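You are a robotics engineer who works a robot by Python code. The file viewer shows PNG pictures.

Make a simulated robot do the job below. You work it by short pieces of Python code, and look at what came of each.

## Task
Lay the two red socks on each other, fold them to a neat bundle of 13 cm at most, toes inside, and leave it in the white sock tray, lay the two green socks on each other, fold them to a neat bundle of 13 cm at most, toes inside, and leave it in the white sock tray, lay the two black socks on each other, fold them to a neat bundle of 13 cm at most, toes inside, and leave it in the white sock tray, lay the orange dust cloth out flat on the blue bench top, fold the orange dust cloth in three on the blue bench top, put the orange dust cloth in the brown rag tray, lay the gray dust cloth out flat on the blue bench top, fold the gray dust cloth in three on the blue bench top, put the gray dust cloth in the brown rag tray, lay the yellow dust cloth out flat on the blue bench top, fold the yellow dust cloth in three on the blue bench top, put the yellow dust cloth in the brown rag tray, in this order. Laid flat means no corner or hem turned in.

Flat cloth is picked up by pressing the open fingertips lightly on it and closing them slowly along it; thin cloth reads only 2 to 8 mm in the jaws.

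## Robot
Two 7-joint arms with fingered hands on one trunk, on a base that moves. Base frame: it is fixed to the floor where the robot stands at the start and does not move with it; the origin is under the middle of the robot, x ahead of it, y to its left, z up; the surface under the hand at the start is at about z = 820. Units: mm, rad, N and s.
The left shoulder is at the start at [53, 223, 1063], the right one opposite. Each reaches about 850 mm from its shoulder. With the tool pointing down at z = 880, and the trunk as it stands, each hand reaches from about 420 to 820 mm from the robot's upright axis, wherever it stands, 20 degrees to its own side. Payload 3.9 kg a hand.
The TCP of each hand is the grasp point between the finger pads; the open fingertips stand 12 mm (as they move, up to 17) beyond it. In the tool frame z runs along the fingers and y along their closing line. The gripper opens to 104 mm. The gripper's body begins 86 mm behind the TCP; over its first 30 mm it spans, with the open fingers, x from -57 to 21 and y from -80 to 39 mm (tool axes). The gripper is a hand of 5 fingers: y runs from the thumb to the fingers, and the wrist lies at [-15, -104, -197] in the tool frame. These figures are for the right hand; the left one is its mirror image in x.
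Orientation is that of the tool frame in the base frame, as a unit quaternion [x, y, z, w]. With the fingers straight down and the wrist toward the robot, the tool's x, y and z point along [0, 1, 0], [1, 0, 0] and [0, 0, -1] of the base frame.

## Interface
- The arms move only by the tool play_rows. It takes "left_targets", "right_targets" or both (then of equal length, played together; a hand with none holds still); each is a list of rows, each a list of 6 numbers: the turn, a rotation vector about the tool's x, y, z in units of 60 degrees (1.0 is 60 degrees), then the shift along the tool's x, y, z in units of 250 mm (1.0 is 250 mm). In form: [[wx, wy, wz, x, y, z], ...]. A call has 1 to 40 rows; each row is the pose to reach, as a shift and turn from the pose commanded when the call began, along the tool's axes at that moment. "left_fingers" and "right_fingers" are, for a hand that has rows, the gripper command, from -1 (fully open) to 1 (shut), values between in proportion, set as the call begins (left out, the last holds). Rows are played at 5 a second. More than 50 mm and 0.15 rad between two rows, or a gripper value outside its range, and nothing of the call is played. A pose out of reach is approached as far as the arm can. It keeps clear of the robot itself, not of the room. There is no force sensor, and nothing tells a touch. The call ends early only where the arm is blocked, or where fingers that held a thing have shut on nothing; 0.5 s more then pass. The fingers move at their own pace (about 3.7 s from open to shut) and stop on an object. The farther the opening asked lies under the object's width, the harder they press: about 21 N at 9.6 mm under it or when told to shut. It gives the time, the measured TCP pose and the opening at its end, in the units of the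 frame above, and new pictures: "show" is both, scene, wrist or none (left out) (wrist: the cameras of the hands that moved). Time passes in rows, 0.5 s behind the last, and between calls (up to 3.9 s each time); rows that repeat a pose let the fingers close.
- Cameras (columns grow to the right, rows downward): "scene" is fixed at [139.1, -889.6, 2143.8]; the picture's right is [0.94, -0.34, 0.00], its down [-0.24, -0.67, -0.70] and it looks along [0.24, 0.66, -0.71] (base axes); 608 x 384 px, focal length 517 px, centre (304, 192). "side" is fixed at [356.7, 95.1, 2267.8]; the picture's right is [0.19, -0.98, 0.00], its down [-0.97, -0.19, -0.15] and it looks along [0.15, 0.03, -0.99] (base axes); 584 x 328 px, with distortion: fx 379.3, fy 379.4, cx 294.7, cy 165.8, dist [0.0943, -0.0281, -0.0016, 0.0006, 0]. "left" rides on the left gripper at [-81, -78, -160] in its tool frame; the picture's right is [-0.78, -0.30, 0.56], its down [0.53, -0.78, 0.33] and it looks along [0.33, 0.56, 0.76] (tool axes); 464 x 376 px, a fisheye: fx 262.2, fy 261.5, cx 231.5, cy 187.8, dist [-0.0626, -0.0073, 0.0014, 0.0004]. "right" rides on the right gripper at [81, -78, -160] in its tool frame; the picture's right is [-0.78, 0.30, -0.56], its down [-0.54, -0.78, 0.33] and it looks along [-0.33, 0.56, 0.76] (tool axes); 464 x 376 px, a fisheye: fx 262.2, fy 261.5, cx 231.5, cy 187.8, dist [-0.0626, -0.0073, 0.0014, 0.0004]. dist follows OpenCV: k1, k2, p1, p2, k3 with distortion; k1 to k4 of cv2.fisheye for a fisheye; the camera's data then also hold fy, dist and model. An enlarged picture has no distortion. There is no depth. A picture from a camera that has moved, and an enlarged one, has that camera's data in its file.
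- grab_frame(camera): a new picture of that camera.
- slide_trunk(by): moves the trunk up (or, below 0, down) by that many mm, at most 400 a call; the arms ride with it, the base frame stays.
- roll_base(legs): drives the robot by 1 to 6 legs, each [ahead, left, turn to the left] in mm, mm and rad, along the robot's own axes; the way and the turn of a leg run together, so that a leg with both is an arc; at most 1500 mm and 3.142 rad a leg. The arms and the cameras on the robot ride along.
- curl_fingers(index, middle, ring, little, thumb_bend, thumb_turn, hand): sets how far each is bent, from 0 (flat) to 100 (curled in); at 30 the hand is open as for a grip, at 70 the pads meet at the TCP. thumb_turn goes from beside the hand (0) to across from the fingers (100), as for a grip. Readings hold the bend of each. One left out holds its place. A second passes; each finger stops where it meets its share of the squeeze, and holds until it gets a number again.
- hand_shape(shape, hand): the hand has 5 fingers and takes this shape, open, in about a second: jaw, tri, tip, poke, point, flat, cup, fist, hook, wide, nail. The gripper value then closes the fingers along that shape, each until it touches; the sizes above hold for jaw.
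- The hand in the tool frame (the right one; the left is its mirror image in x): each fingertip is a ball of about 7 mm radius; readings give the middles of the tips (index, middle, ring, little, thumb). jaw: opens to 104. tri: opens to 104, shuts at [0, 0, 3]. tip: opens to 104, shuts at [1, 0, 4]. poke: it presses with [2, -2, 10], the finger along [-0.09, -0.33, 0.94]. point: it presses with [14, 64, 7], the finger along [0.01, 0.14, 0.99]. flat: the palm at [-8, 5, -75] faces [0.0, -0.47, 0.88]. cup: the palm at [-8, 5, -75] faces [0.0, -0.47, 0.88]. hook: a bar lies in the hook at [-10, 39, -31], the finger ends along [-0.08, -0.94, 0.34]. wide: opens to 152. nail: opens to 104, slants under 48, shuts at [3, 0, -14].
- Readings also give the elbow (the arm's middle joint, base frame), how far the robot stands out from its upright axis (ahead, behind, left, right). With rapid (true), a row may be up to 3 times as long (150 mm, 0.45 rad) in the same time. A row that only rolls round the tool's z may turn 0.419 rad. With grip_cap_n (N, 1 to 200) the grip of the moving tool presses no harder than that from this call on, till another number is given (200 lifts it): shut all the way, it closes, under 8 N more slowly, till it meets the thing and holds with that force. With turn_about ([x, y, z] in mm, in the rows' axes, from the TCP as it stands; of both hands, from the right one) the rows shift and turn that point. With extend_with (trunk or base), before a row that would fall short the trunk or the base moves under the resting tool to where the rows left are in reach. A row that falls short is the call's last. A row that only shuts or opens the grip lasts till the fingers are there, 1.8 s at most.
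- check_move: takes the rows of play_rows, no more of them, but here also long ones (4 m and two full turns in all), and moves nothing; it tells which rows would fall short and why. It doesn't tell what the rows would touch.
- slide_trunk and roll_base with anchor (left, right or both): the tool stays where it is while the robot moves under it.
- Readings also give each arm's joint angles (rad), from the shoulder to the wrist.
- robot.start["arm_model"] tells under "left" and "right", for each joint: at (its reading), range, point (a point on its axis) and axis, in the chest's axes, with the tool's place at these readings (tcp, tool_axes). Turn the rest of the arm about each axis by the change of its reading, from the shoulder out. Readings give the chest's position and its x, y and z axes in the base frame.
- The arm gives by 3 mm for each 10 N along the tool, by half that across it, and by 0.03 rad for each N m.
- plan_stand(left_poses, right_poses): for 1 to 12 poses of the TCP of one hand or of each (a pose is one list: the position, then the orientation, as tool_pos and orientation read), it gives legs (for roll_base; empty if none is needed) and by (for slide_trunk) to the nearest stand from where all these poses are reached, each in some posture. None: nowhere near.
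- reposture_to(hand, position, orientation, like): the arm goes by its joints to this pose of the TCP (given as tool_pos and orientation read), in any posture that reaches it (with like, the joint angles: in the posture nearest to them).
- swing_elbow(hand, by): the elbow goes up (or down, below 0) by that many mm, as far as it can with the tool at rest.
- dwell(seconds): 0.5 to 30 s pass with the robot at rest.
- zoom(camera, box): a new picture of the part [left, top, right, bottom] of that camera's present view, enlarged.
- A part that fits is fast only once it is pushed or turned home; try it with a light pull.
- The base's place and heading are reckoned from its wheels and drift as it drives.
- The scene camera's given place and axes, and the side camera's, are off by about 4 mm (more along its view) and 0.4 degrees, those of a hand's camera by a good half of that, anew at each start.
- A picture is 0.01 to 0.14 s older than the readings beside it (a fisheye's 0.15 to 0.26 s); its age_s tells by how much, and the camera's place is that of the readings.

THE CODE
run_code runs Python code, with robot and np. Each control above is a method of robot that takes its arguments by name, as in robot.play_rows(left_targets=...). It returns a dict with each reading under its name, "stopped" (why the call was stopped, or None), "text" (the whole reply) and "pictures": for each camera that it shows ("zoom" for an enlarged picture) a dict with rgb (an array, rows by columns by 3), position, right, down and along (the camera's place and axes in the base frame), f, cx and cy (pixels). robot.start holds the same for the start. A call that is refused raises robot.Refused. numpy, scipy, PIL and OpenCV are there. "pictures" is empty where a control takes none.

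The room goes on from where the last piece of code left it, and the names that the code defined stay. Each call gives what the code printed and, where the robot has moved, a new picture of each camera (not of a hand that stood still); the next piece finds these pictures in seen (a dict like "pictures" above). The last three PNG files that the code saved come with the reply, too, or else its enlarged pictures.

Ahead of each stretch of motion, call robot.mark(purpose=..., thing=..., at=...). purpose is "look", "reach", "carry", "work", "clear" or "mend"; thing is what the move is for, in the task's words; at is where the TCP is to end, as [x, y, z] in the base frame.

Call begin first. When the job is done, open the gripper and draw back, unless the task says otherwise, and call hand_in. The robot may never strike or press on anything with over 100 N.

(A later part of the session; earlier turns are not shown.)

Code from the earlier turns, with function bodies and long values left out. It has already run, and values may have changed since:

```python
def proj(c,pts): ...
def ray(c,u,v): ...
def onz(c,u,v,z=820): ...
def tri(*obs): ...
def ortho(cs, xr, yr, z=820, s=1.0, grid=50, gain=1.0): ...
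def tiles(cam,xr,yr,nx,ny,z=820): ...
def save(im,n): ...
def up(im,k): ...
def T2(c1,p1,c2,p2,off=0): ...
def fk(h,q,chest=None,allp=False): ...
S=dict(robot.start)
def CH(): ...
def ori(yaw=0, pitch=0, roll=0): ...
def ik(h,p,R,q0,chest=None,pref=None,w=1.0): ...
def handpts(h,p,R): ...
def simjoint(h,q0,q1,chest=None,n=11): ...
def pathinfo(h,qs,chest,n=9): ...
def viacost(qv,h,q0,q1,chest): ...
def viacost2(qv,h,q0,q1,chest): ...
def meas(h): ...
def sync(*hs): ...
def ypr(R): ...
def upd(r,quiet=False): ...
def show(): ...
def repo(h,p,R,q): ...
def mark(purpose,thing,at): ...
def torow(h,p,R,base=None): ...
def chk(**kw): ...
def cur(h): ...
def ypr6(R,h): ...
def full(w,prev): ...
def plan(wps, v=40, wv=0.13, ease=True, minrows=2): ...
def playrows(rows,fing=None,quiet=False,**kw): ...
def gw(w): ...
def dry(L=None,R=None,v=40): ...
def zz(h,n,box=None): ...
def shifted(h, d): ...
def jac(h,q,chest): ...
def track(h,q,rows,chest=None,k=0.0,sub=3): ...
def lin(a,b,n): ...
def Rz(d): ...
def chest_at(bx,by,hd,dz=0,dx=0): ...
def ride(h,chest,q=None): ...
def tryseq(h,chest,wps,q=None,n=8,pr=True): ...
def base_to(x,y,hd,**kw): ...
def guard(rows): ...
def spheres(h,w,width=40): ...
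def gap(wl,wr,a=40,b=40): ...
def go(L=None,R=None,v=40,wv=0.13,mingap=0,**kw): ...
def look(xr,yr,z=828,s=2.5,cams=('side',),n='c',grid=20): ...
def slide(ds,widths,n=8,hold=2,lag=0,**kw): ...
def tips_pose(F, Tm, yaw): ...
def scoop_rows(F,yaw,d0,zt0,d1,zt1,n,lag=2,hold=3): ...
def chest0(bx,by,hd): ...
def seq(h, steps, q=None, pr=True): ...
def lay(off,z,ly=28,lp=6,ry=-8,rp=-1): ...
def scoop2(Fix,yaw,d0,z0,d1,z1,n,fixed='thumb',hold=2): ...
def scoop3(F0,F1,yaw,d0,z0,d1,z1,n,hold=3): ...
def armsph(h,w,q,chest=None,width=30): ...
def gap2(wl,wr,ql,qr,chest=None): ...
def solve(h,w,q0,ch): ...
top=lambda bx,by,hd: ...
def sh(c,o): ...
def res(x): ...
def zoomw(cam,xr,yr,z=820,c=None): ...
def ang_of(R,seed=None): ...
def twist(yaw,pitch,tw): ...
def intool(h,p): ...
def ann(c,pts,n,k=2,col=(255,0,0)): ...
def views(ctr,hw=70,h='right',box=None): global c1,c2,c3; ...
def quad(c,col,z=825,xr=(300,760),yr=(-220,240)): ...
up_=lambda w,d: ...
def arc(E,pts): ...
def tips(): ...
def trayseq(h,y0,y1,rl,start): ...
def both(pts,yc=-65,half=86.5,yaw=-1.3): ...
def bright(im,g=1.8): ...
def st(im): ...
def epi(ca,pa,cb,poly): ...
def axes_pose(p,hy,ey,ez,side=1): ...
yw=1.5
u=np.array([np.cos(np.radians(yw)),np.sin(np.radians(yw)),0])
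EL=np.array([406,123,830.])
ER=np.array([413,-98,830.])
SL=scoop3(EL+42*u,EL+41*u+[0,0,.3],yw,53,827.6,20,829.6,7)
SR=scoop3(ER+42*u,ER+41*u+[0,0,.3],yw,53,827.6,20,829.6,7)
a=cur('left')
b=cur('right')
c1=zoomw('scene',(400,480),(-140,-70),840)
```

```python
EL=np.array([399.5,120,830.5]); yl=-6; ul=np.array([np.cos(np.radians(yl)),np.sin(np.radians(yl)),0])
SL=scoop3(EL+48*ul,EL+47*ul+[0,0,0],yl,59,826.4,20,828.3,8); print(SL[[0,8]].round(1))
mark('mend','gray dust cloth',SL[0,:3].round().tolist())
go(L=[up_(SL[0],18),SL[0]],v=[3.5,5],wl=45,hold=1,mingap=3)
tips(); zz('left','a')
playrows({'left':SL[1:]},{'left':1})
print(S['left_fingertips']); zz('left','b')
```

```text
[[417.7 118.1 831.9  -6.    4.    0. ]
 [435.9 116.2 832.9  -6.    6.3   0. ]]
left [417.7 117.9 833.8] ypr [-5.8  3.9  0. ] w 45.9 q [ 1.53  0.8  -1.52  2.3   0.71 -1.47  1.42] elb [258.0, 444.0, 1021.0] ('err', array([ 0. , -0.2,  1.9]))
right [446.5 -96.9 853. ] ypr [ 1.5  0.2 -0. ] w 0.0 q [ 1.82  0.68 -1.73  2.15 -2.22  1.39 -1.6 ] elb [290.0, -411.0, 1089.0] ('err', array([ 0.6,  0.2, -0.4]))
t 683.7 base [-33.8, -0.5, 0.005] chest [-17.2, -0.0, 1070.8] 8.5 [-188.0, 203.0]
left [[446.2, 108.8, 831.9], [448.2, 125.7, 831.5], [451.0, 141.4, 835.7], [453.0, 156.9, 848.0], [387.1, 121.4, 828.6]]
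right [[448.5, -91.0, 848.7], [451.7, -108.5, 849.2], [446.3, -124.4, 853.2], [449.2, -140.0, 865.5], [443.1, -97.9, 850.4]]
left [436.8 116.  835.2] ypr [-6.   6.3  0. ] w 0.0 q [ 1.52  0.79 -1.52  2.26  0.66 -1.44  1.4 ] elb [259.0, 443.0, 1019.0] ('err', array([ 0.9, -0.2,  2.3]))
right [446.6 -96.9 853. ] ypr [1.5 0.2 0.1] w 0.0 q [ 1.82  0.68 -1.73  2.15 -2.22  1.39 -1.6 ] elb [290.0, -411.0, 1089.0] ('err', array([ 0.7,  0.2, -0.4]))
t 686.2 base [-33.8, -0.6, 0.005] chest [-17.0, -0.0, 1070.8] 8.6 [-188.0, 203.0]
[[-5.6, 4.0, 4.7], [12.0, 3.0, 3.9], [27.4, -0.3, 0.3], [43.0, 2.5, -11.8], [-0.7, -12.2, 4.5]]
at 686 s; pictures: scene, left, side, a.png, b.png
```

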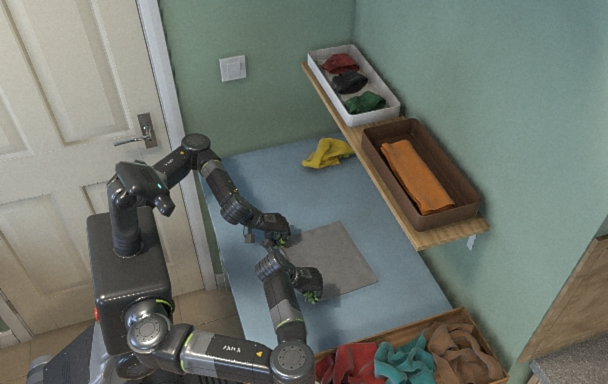

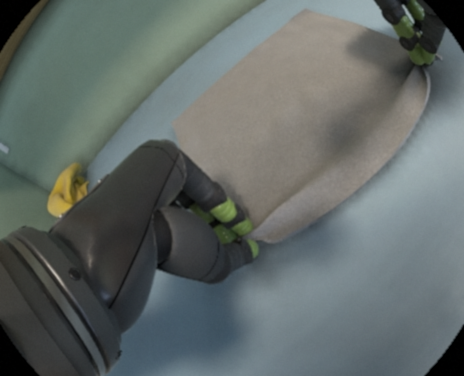

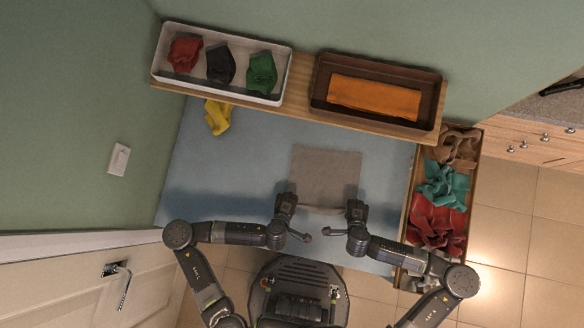

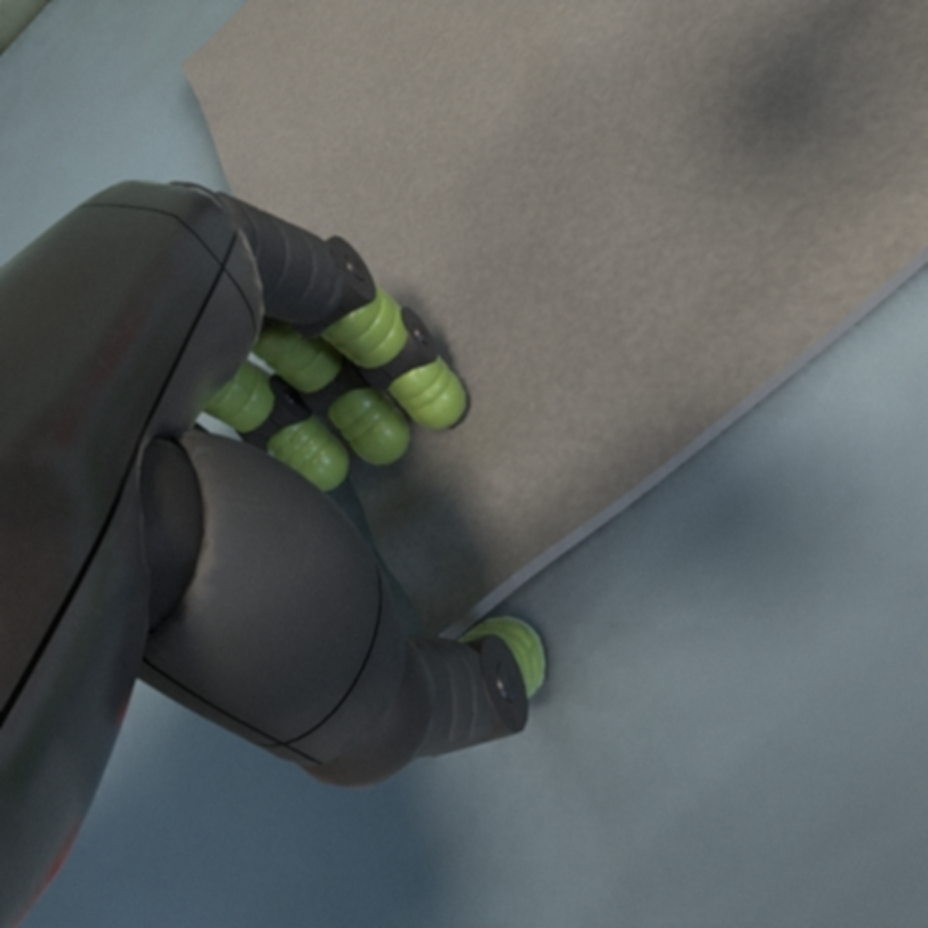

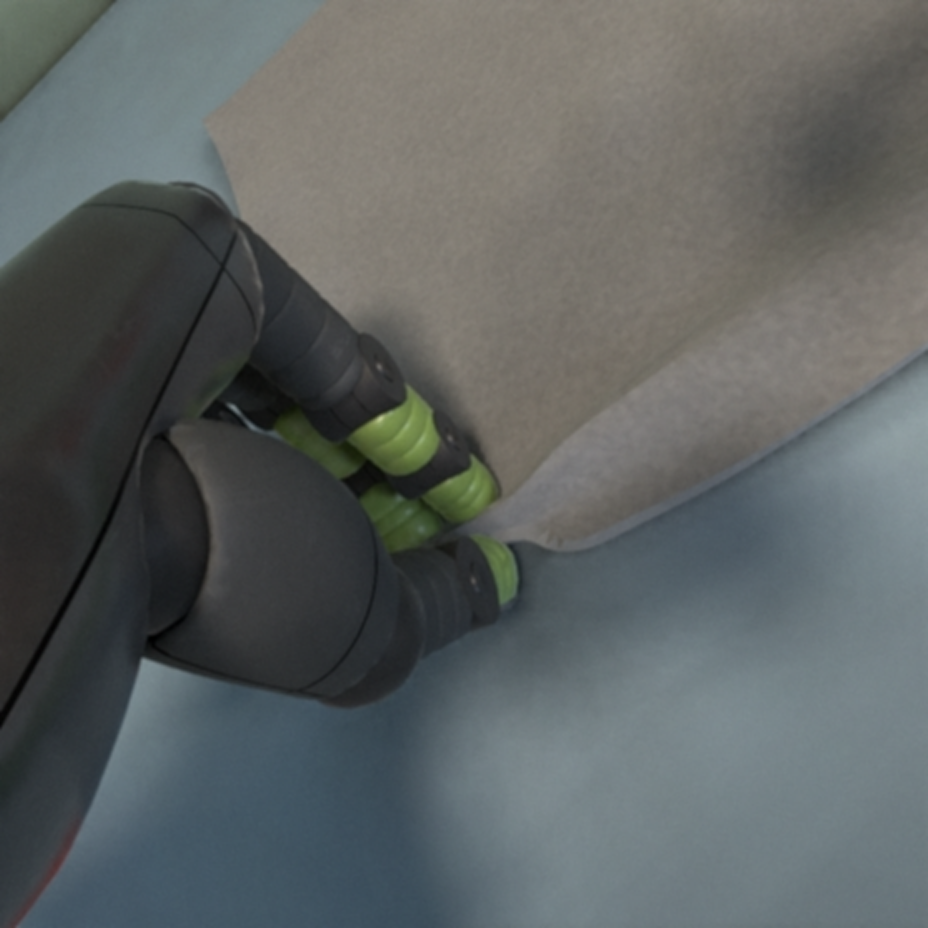

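```python
yw=2; u=np.array([np.cos(np.radians(yw)),np.sin(np.radians(yw)),0])
EL=np.array([399.5,116,830.]); ER=np.array([411,-103,830.])
mark('work','gray dust cloth',[528,121,846])
L=arc(EL,[(40,855,3),(54,874,-6),(80,883,-16),(110,871,-27),(128,849,-35)]); L[0][3]=-4; L[1][3]=-2; L[2][3]=0
R=arc(ER,[(38,866,-2),(52,888,-8),(85,900,-17),(128,882,-27),(152,851,-35)]); R[0][1]=-98; R[1][1]=-99
go(L=L,R=R,v=[9,12,13,13,12],mingap=2)
print(S['left_fingertips'],S['right_fingertips'])
look((400,720),(-170,190),z=830,s=2,cams=('side','scene'),n='a'); zz('left','b'); zz('right','c')
```

```text
left [528.1 120.  848.8] ypr [  1.9 -34.6  -0. ] w 0.0 q [ 1.65  0.41 -1.42  1.23  1.44 -1.64  0.83] elb [327.0, 338.0, 1046.0] ('err', array([ 0.7, -0.5, -0.2]))
right [563.8 -96.5 851.1] ypr [  2.1 -34.8   0.1] w 0.0 q [ 1.77  0.27 -1.64  0.97 -1.52  1.52 -2.48] elb [343.0, -290.0, 1080.0] ('err', array([0.9, 1.2, 0.1]))
t 689.9 base [-33.8, -0.6, 0.005] chest [-14.8, 0.1, 1070.1] 8.7 [-188.0, 203.0]
[[-5.9, 3.4, 5.1], [12.3, 1.6, 4.4], [27.4, -0.3, 0.3], [43.0, 2.5, -11.8], [-0.7, -12.2, 4.5]] [[5.8, 2.1, 4.3], [-12.5, 3.7, 4.7], [-27.5, -0.9, -0.2], [-43.2, 1.6, -12.5], [-0.9, -3.4, 2.6]]
at 692 s; pictures: scene, right, left, side, a.png, b.png, c.png
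```

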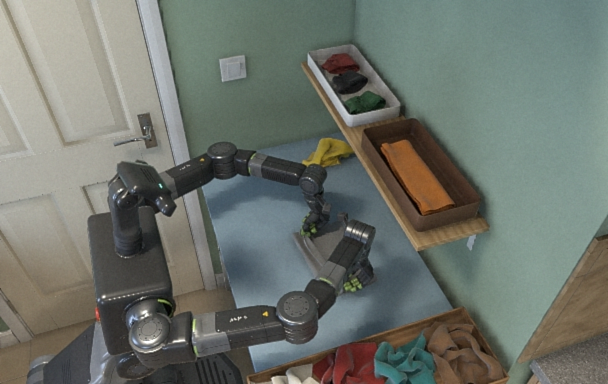

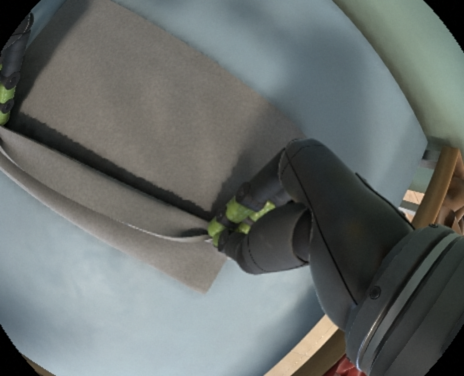

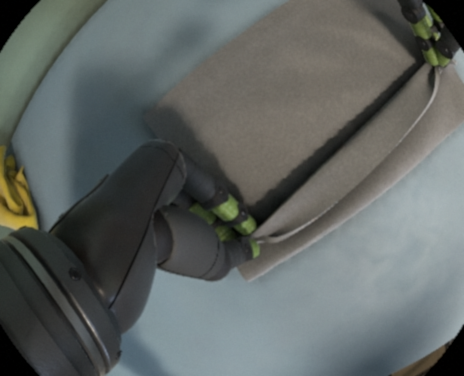

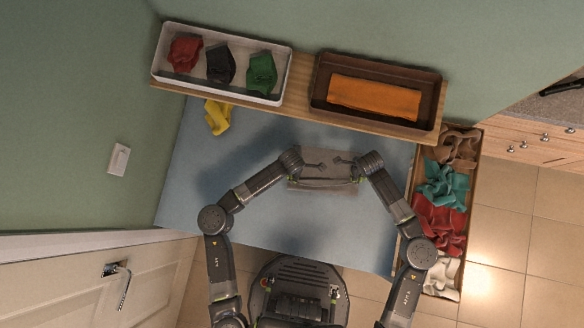

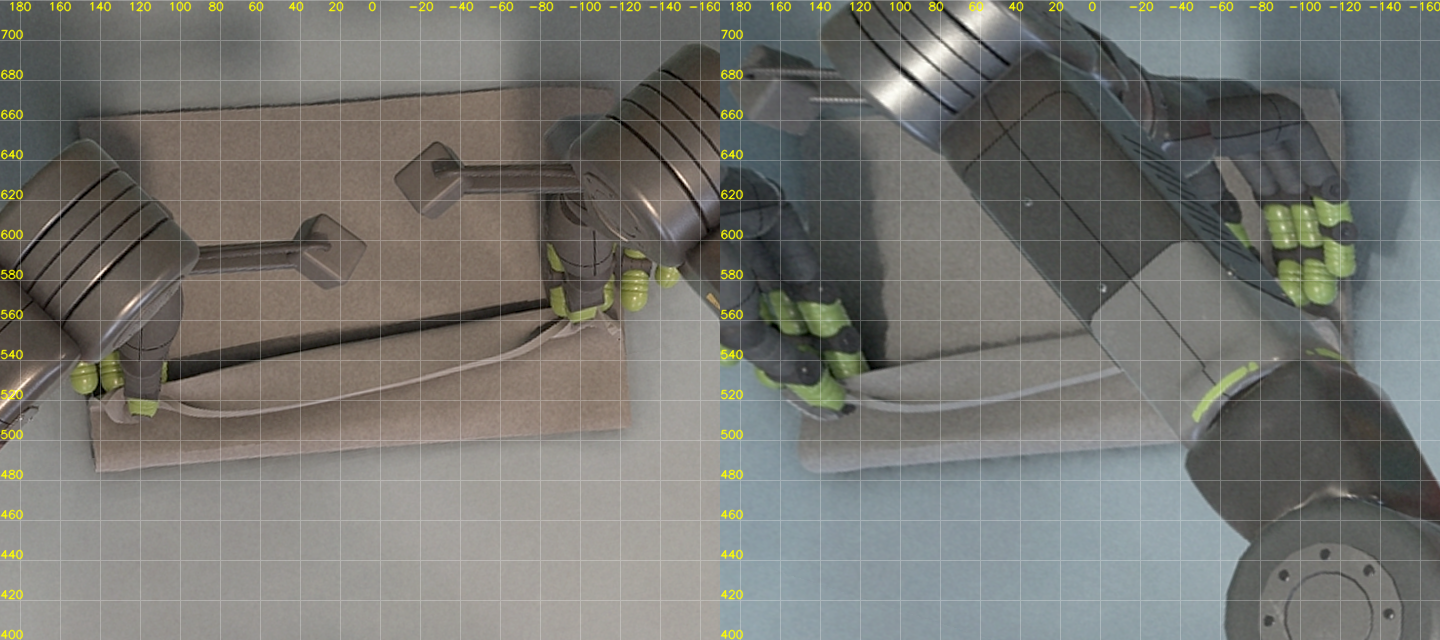

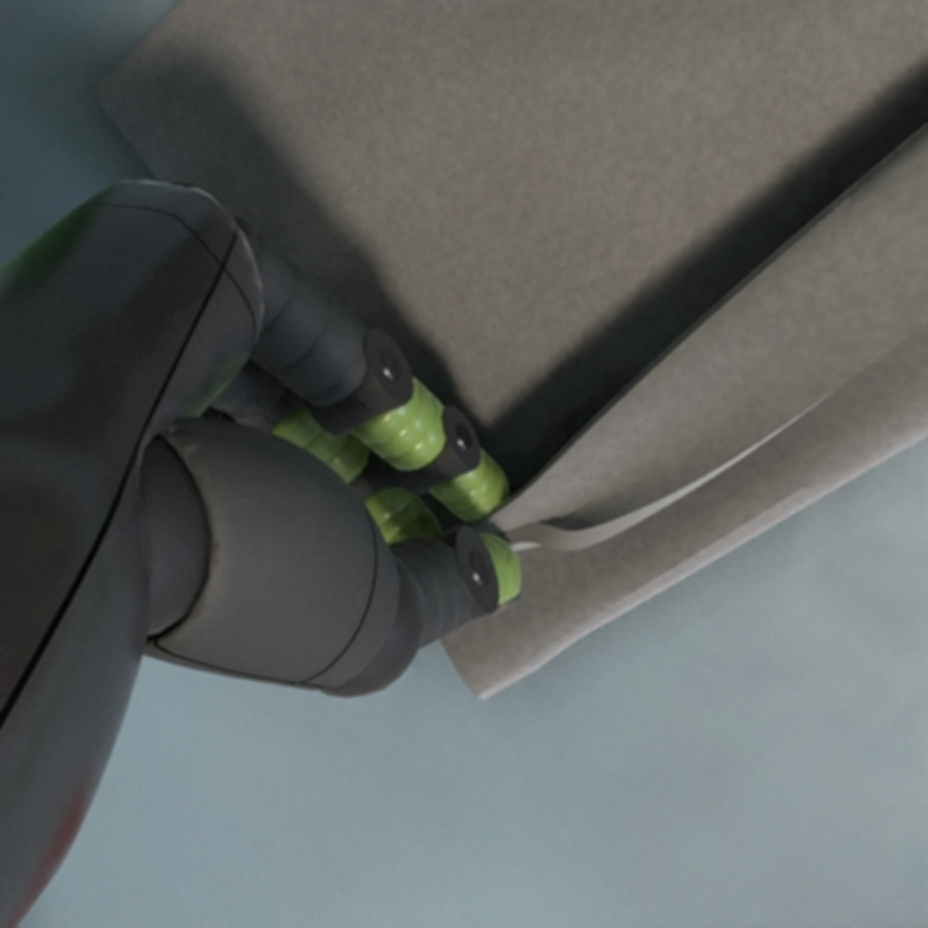

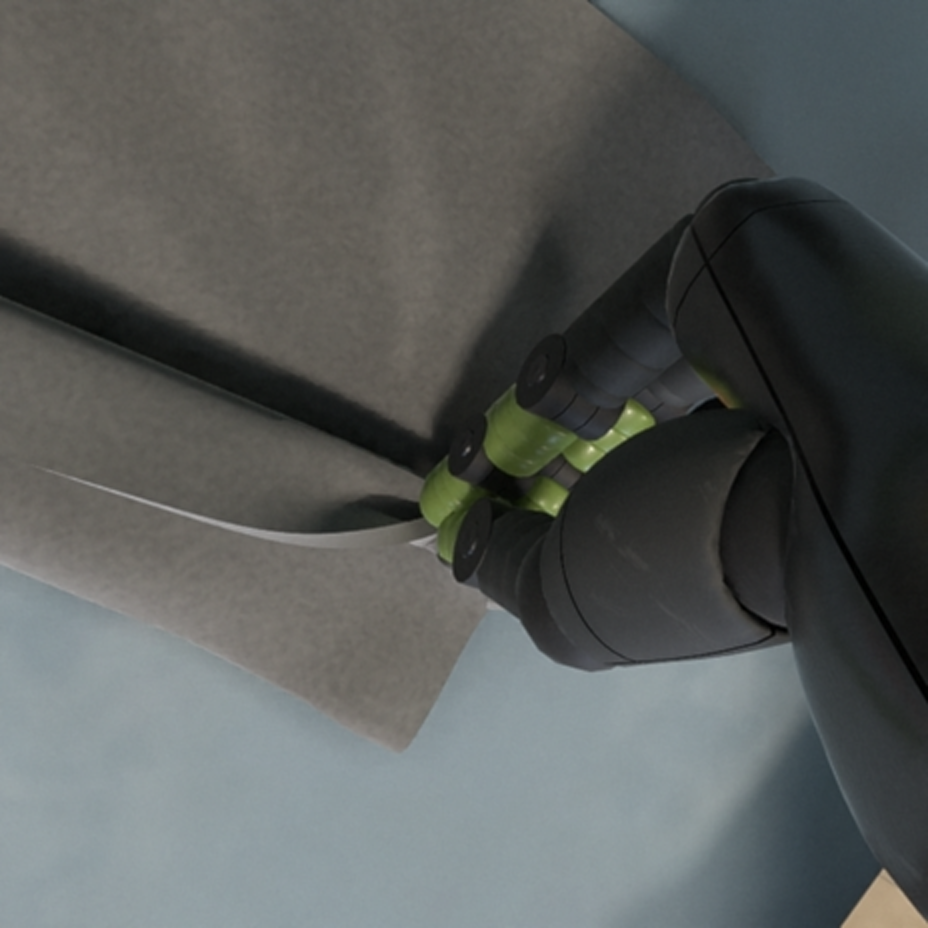

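```python
go(L=arc(EL,[(123,845,-31)]),R=arc(ER,[(136,845,-31)]),v=6,mingap=2,quiet=True)
mark('clear','gray dust cloth',[612,128,885])
go(L=arc(EL,[(135,849,-24),(153,853,-16),(170,863,-10)]),R=arc(ER,[(147,849,-24),(164,853,-16),(178,863,-10)]),v=[4,6,8],wl=28,wr=28,mingap=2,quiet=True)
go(L=[[612,128,885,3,-4,0]],R=[[627,-98,885,3,-4,0]],v=14,wl=42,wr=42,mingap=2)
look((440,720),(-170,190),z=830,s=2,cams=('left','right'),n='a'); look((440,720),(-170,190),z=830,s=2,cams=('side','scene'),n='b')
```

```text
left [612.5 127.7 885. ] ypr [ 3.2 -4.  -0.1] w 42.2 q [ 1.7   0.5  -1.46  1.41  1.06 -1.34  1.  ] elb [317.0, 363.0, 1062.0] ('err', array([ 0.5, -0.3,  0. ]))
right [628.  -97.4 885. ] ypr [ 2.8 -4.1 -0.2] w 39.3 q [ 1.83  0.42 -1.67  1.31 -1.91  1.17 -2.21] elb [328.0, -338.0, 1097.0] ('err', array([1. , 0.6, 0. ]))
t 698.3 base [-33.8, -0.6, 0.005] chest [-14.9, 0.0, 1070.1] 8.7 [-188.0, 203.0]
at 698 s; pictures: scene, right, left, side, a.png, b.png
```

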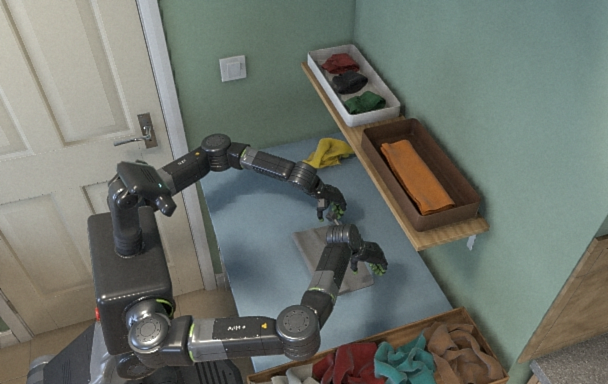

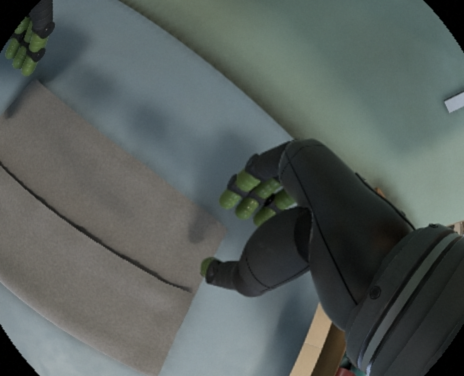

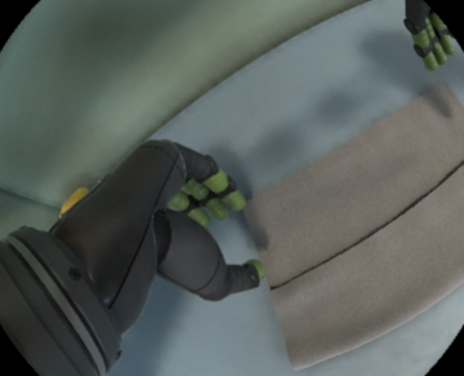

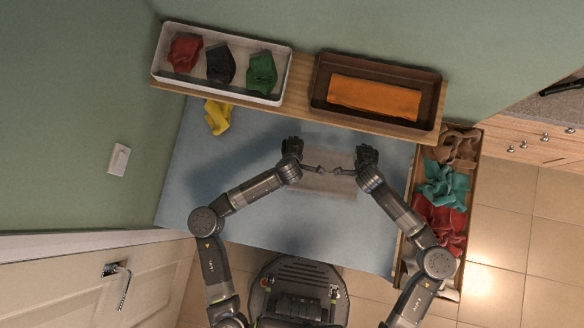

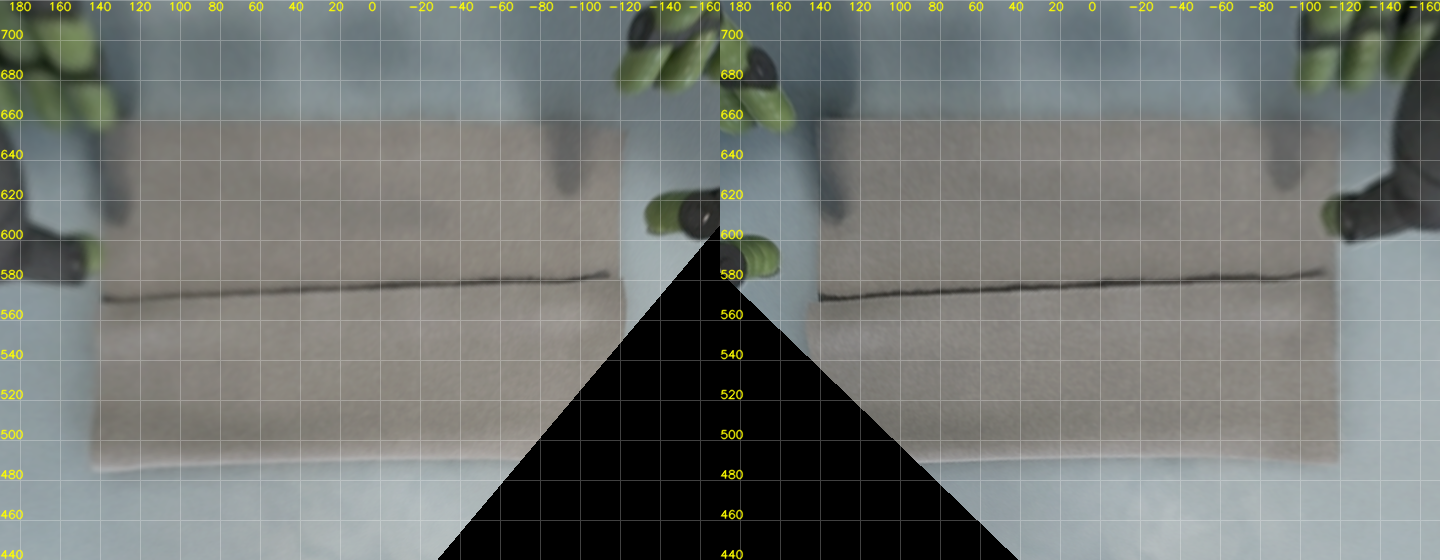

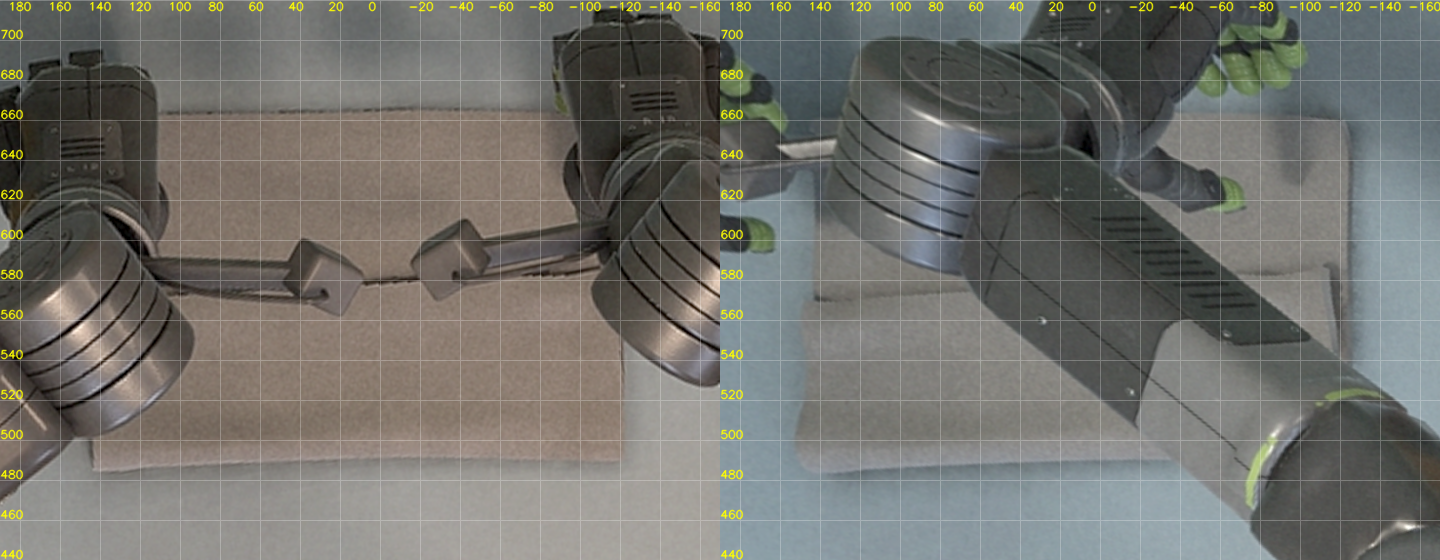

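```python
yw=0; u=np.array([1.,0,0])
FL=np.array([663,121,830.5]); FR=np.array([661,-100,830.5])
SL=scoop2(FL-46*u,yw,57,826.8,20,828.6,8,hold=3); SR=scoop2(FR-46*u,yw,57,826.8,20,828.6,8,hold=3)
print(SL[[0,8]].round(1),SR[[0,8]].round(1),gap(SL[0],SR[0]))
mark('reach','gray dust cloth',SL[0,:3].round().tolist())
go(L=[up_(SL[0],22),SL[0]],R=[up_(SR[0],22),SR[0]],v=[14,7],wl=43,wr=43,hold=1,mingap=2)
tips(); zz('left','a'); zz('right','b')
```

```text
[[645.7 121.  832.1   0.   -3.7   0. ]
 [627.3 121.  833.    0.   -5.4   0. ]] [[ 643.7 -100.   832.1    0.    -3.7    0. ]
 [ 625.3 -100.   833.     0.    -5.4    0. ]] 7.033888572581795
left [646.1 120.8 833.6] ypr [ 0.2 -3.7  0. ] w 42.9 q [ 1.61  0.41 -1.47  1.22  1.02 -1.2   0.88] elb [326.0, 337.0, 1035.0] ('err', array([ 0.4, -0.2,  1.5]))
right [645.3 -99.8 833.9] ypr [-0.1 -3.5 -0.1] w 42.6 q [ 1.75  0.38 -1.71  1.22 -1.99  1.09 -2.16] elb [334.0, -325.0, 1071.0] ('err', array([1.6, 0.2, 1.8]))
t 700.5 base [-33.8, -0.6, 0.005] chest [-15.6, -0.0, 1070.2] 8.7 [-188.0, 203.0]
left [[674.6, 114.6, 826.8], [673.6, 132.4, 827.9], [674.2, 148.0, 831.9], [678.2, 162.7, 843.6], [616.3, 121.1, 832.4]]
right [[672.8, -93.3, 828.1], [674.0, -110.9, 828.6], [674.3, -126.3, 832.2], [676.7, -143.0, 844.6], [616.1, -99.3, 832.8]]
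at 701 s; pictures: scene, right, left, side, a.png, b.png
```

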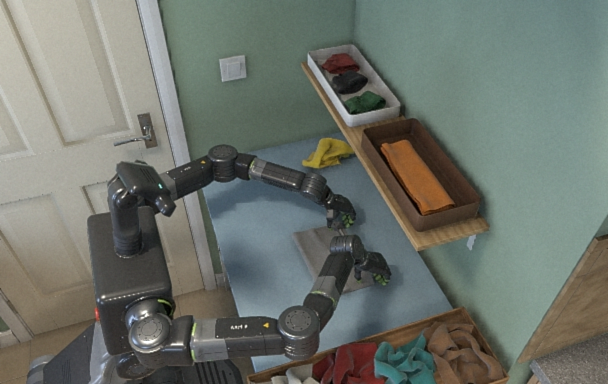

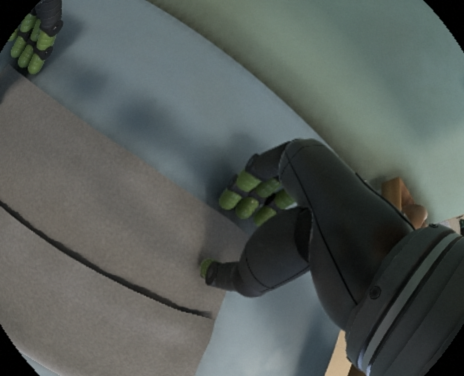

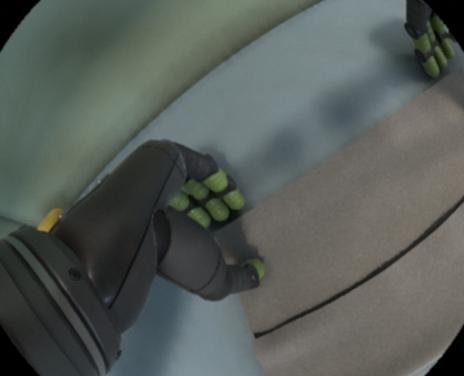

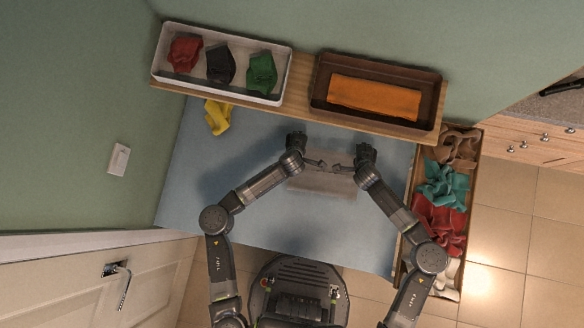

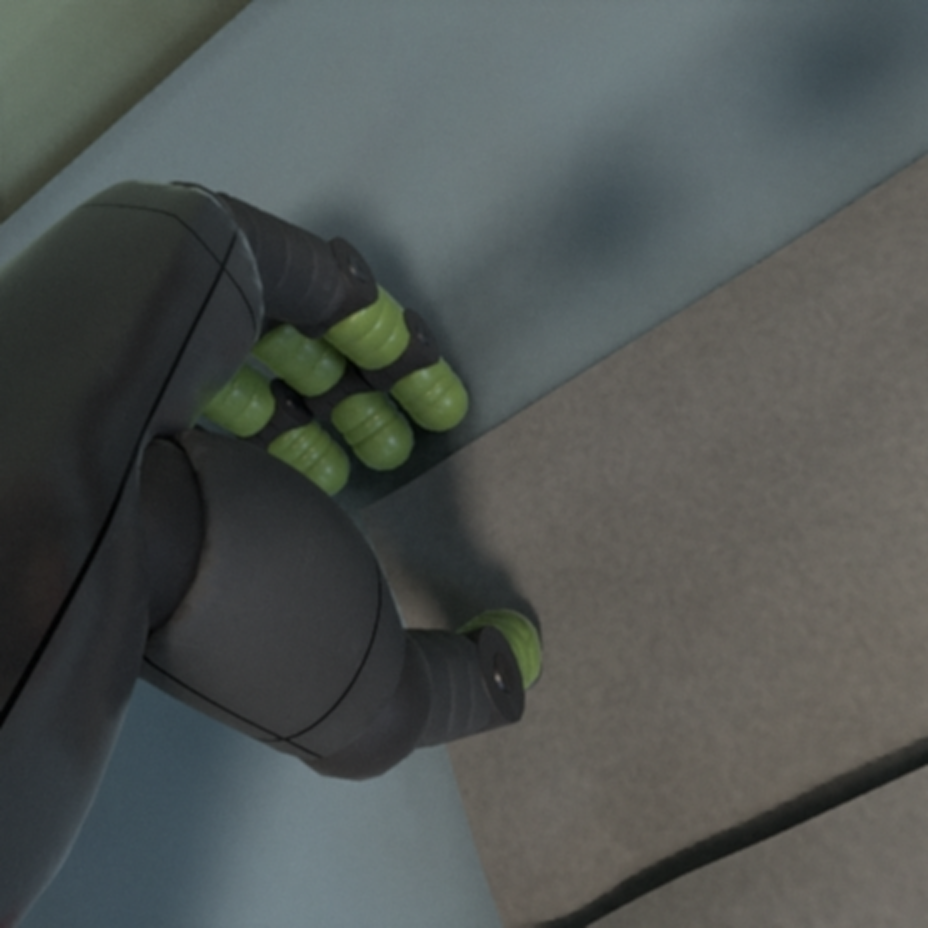

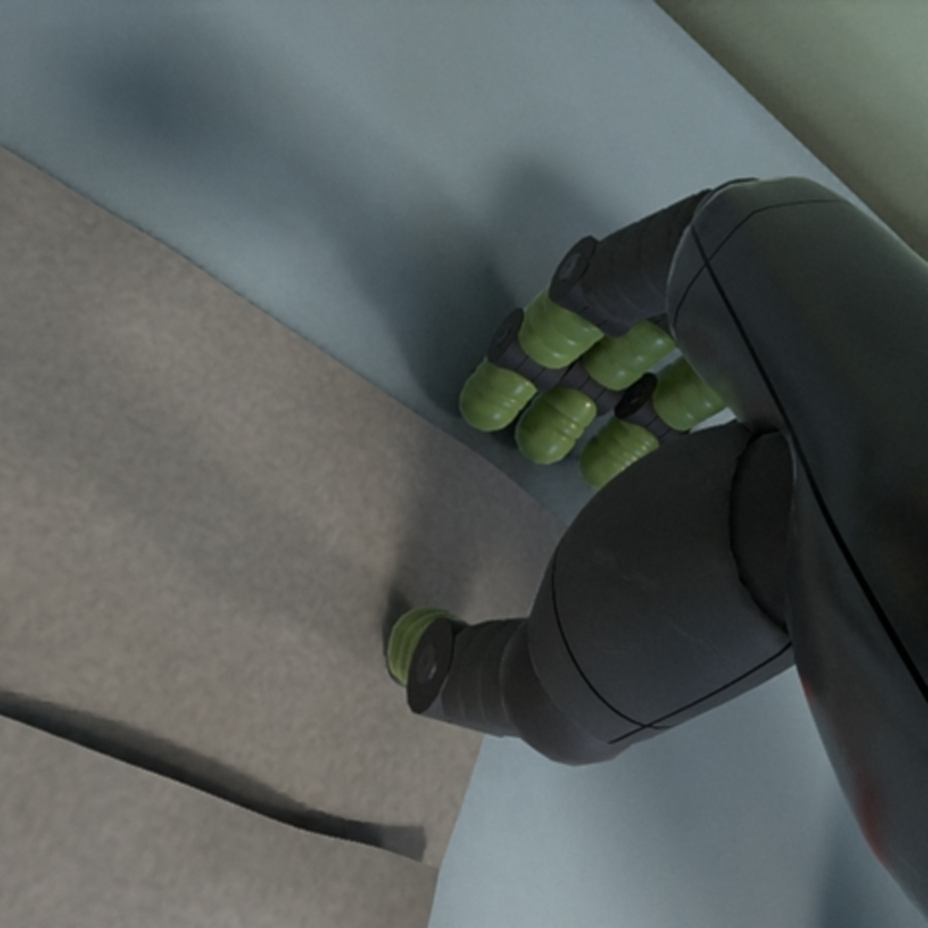

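```python
FL[2]=FR[2]=829.0
SL=scoop2(FL-46*u,yw,57,826.8,20,828.2,8,hold=3); SR=scoop2(FR-46*u,yw,57,826.8,20,828.2,8,hold=3)
playrows({'left':SL[1:],'right':SR[1:]},{'left':1,'right':1})
print(S['left_fingertips'],S['right_fingertips'])
mark('work','gray dust cloth',[535,121,850])
a=cur('left'); b=cur('right')
go(L=[[*(a[:3]-2*u+[0,0,20]),yw,1,0]],R=[[*(b[:3]-2*u+[0,0,20]),yw,1,0]],v=8,mingap=2)
print(S['left_fingertips'],S['right_fingertips'])
zz('left','a'); zz('right','b'); look((440,720),(-170,190),z=830,s=2,cams=('side','right'),n='c')
```

```text
left [627.4 121.1 834.5] ypr [ 0.2 -2.1 -0.2] w 0.0 q [ 1.6   0.47 -1.47  1.35  0.97 -1.22  0.96] elb [319.0, 355.0, 1032.0] ('err', array([0.3, 0.1, 2.4]))
right [626.5 -99.  835.1] ypr [-0.2 -2.2  0.1] w 0.0 q [ 1.76  0.43 -1.72  1.35 -2.04  1.11 -2.07] elb [329.0, -340.0, 1073.0] ('err', array([1.4, 1. , 3. ]))
t 703.2 base [-33.8, -0.5, 0.005] chest [-16.3, 0.3, 1070.2] 8.6 [-188.0, 203.0]
[[-6.7, 3.8, 4.4], [10.1, 0.4, 3.4], [27.7, 0.4, 0.4], [41.4, 2.3, -11.7], [-2.4, -12.5, 3.4]] [[5.7, 3.1, 4.0], [-8.5, 3.7, 4.6], [-27.1, 0.2, 0.3], [-43.1, 2.5, -12.3], [-0.1, -12.6, 4.2]]
left [625.8 120.7 852. ] ypr [ 0.2  0.9 -0.2] w 0.0 q [ 1.63  0.5  -1.48  1.43  0.94 -1.22  1.01] elb [316.0, 364.0, 1041.0] ('err', array([ 0.7, -0.3, -0.1]))
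right [624.3 -99.5 852.4] ypr [-0.2  1.   0. ] w 0.0 q [ 1.78  0.46 -1.72  1.43 -2.09  1.12 -2.  ] elb [325.0, -350.0, 1082.0] ('err', array([1.2, 0.5, 0.3]))
t 704.9 base [-33.8, -0.6, 0.005] chest [-15.0, 0.1, 1070.3] 8.7 [-188.0, 203.0]
[[-7.9, 5.2, 4.9], [10.1, 0.4, 3.4], [27.7, 0.4, 0.4], [41.4, 2.3, -11.7], [-2.4, -12.5, 3.4]] [[5.8, 5.5, 4.9], [-6.6, 3.8, 6.4], [-27.1, 0.2, 0.3], [-43.1, 2.5, -12.3], [0.5, -11.4, 3.5]]
at 705 s; pictures: scene, right, left, side, a.png, b.png, c.png
```

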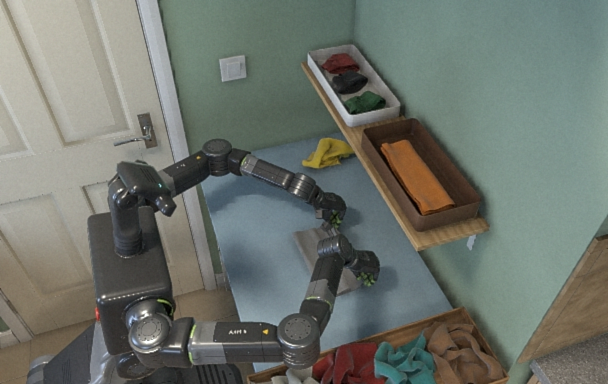

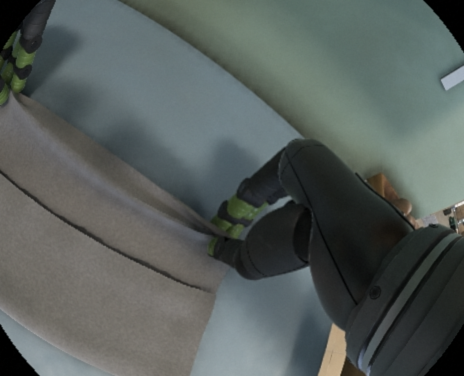

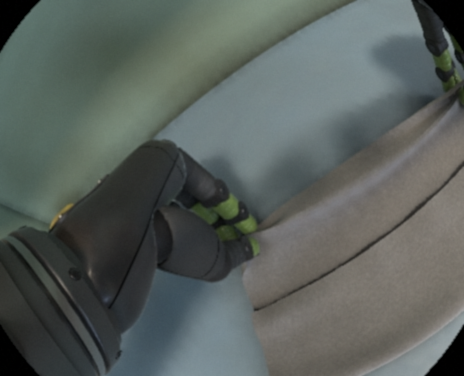

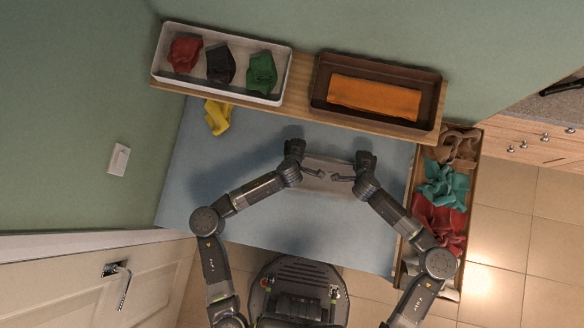

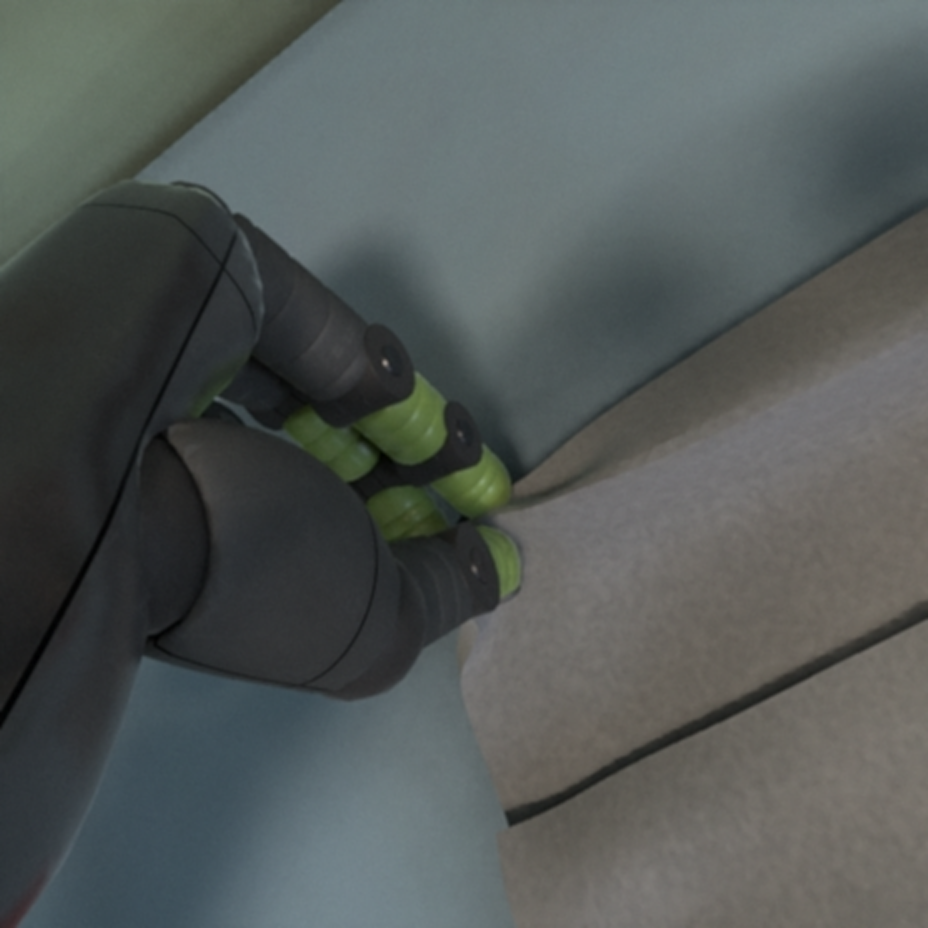

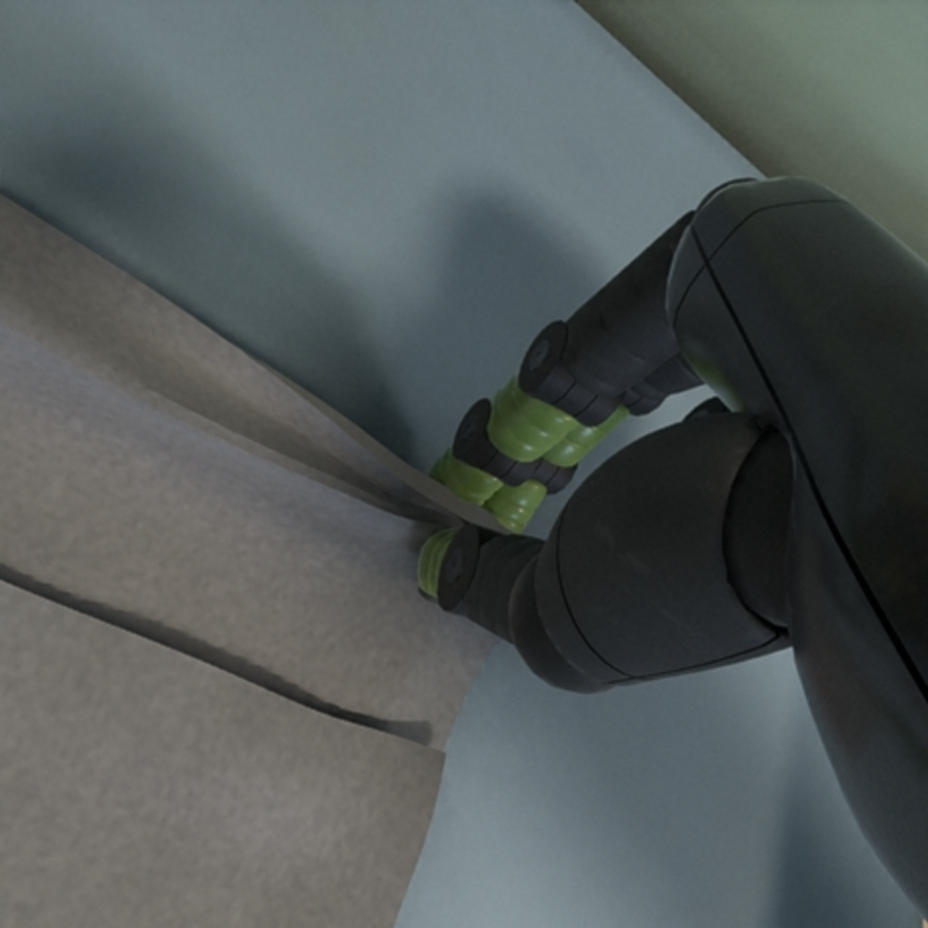

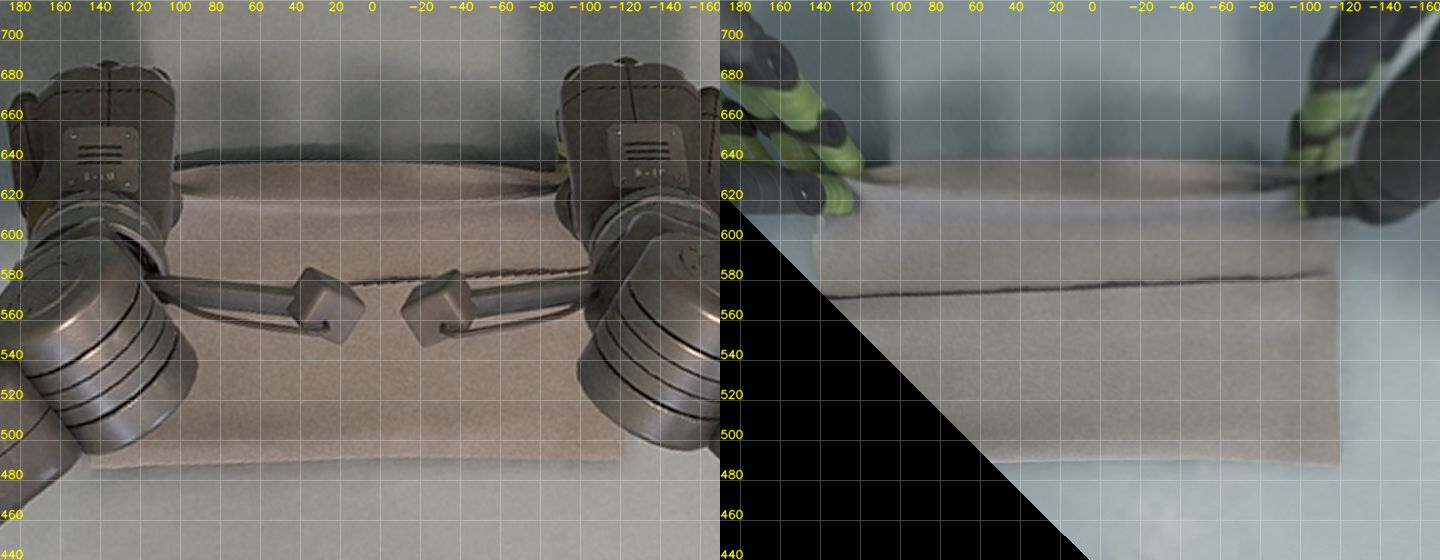

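```python
L=arc(FL,[(-54,873,6),(-78,883,11),(-102,874,16),(-117,853,20)]); R=arc(FR,[(-51,869,6),(-71,877,11),(-92,870,16),(-105,853,20)])
go(L=L,R=R,v=11,mingap=2)
look((440,680),(-170,190),z=835,s=2,cams=('side','scene'),n='a'); look((440,680),(-170,190),z=835,s=2,cams=('left','right'),n='b')
c1=zoomw('scene',(480,600),(-140,-70),840); save(st(up(c1['rgb'],2)),'c')
```

```text
left [547.  121.  852.8] ypr [ 0.1 20.1  0.1] w 0.0 q [ 1.53  0.7  -1.55  2.    0.41 -1.32  1.45] elb [278.0, 421.0, 1017.0] ('err', array([ 1. ,  0. , -0.2]))
right [557.1 -99.3 853.3] ypr [ 0.1 20.   0.1] w 0.0 q [ 1.75  0.62 -1.81  1.95 -2.66  1.25 -1.51] elb [300.0, -397.0, 1070.0] ('err', array([1.1, 0.7, 0.3]))
t 708.2 base [-33.8, -0.6, 0.005] chest [-16.2, 0.0, 1070.8] 8.6 [-188.0, 203.0]
at 708 s; pictures: scene, right, left, side, a.png, b.png, c.png
```

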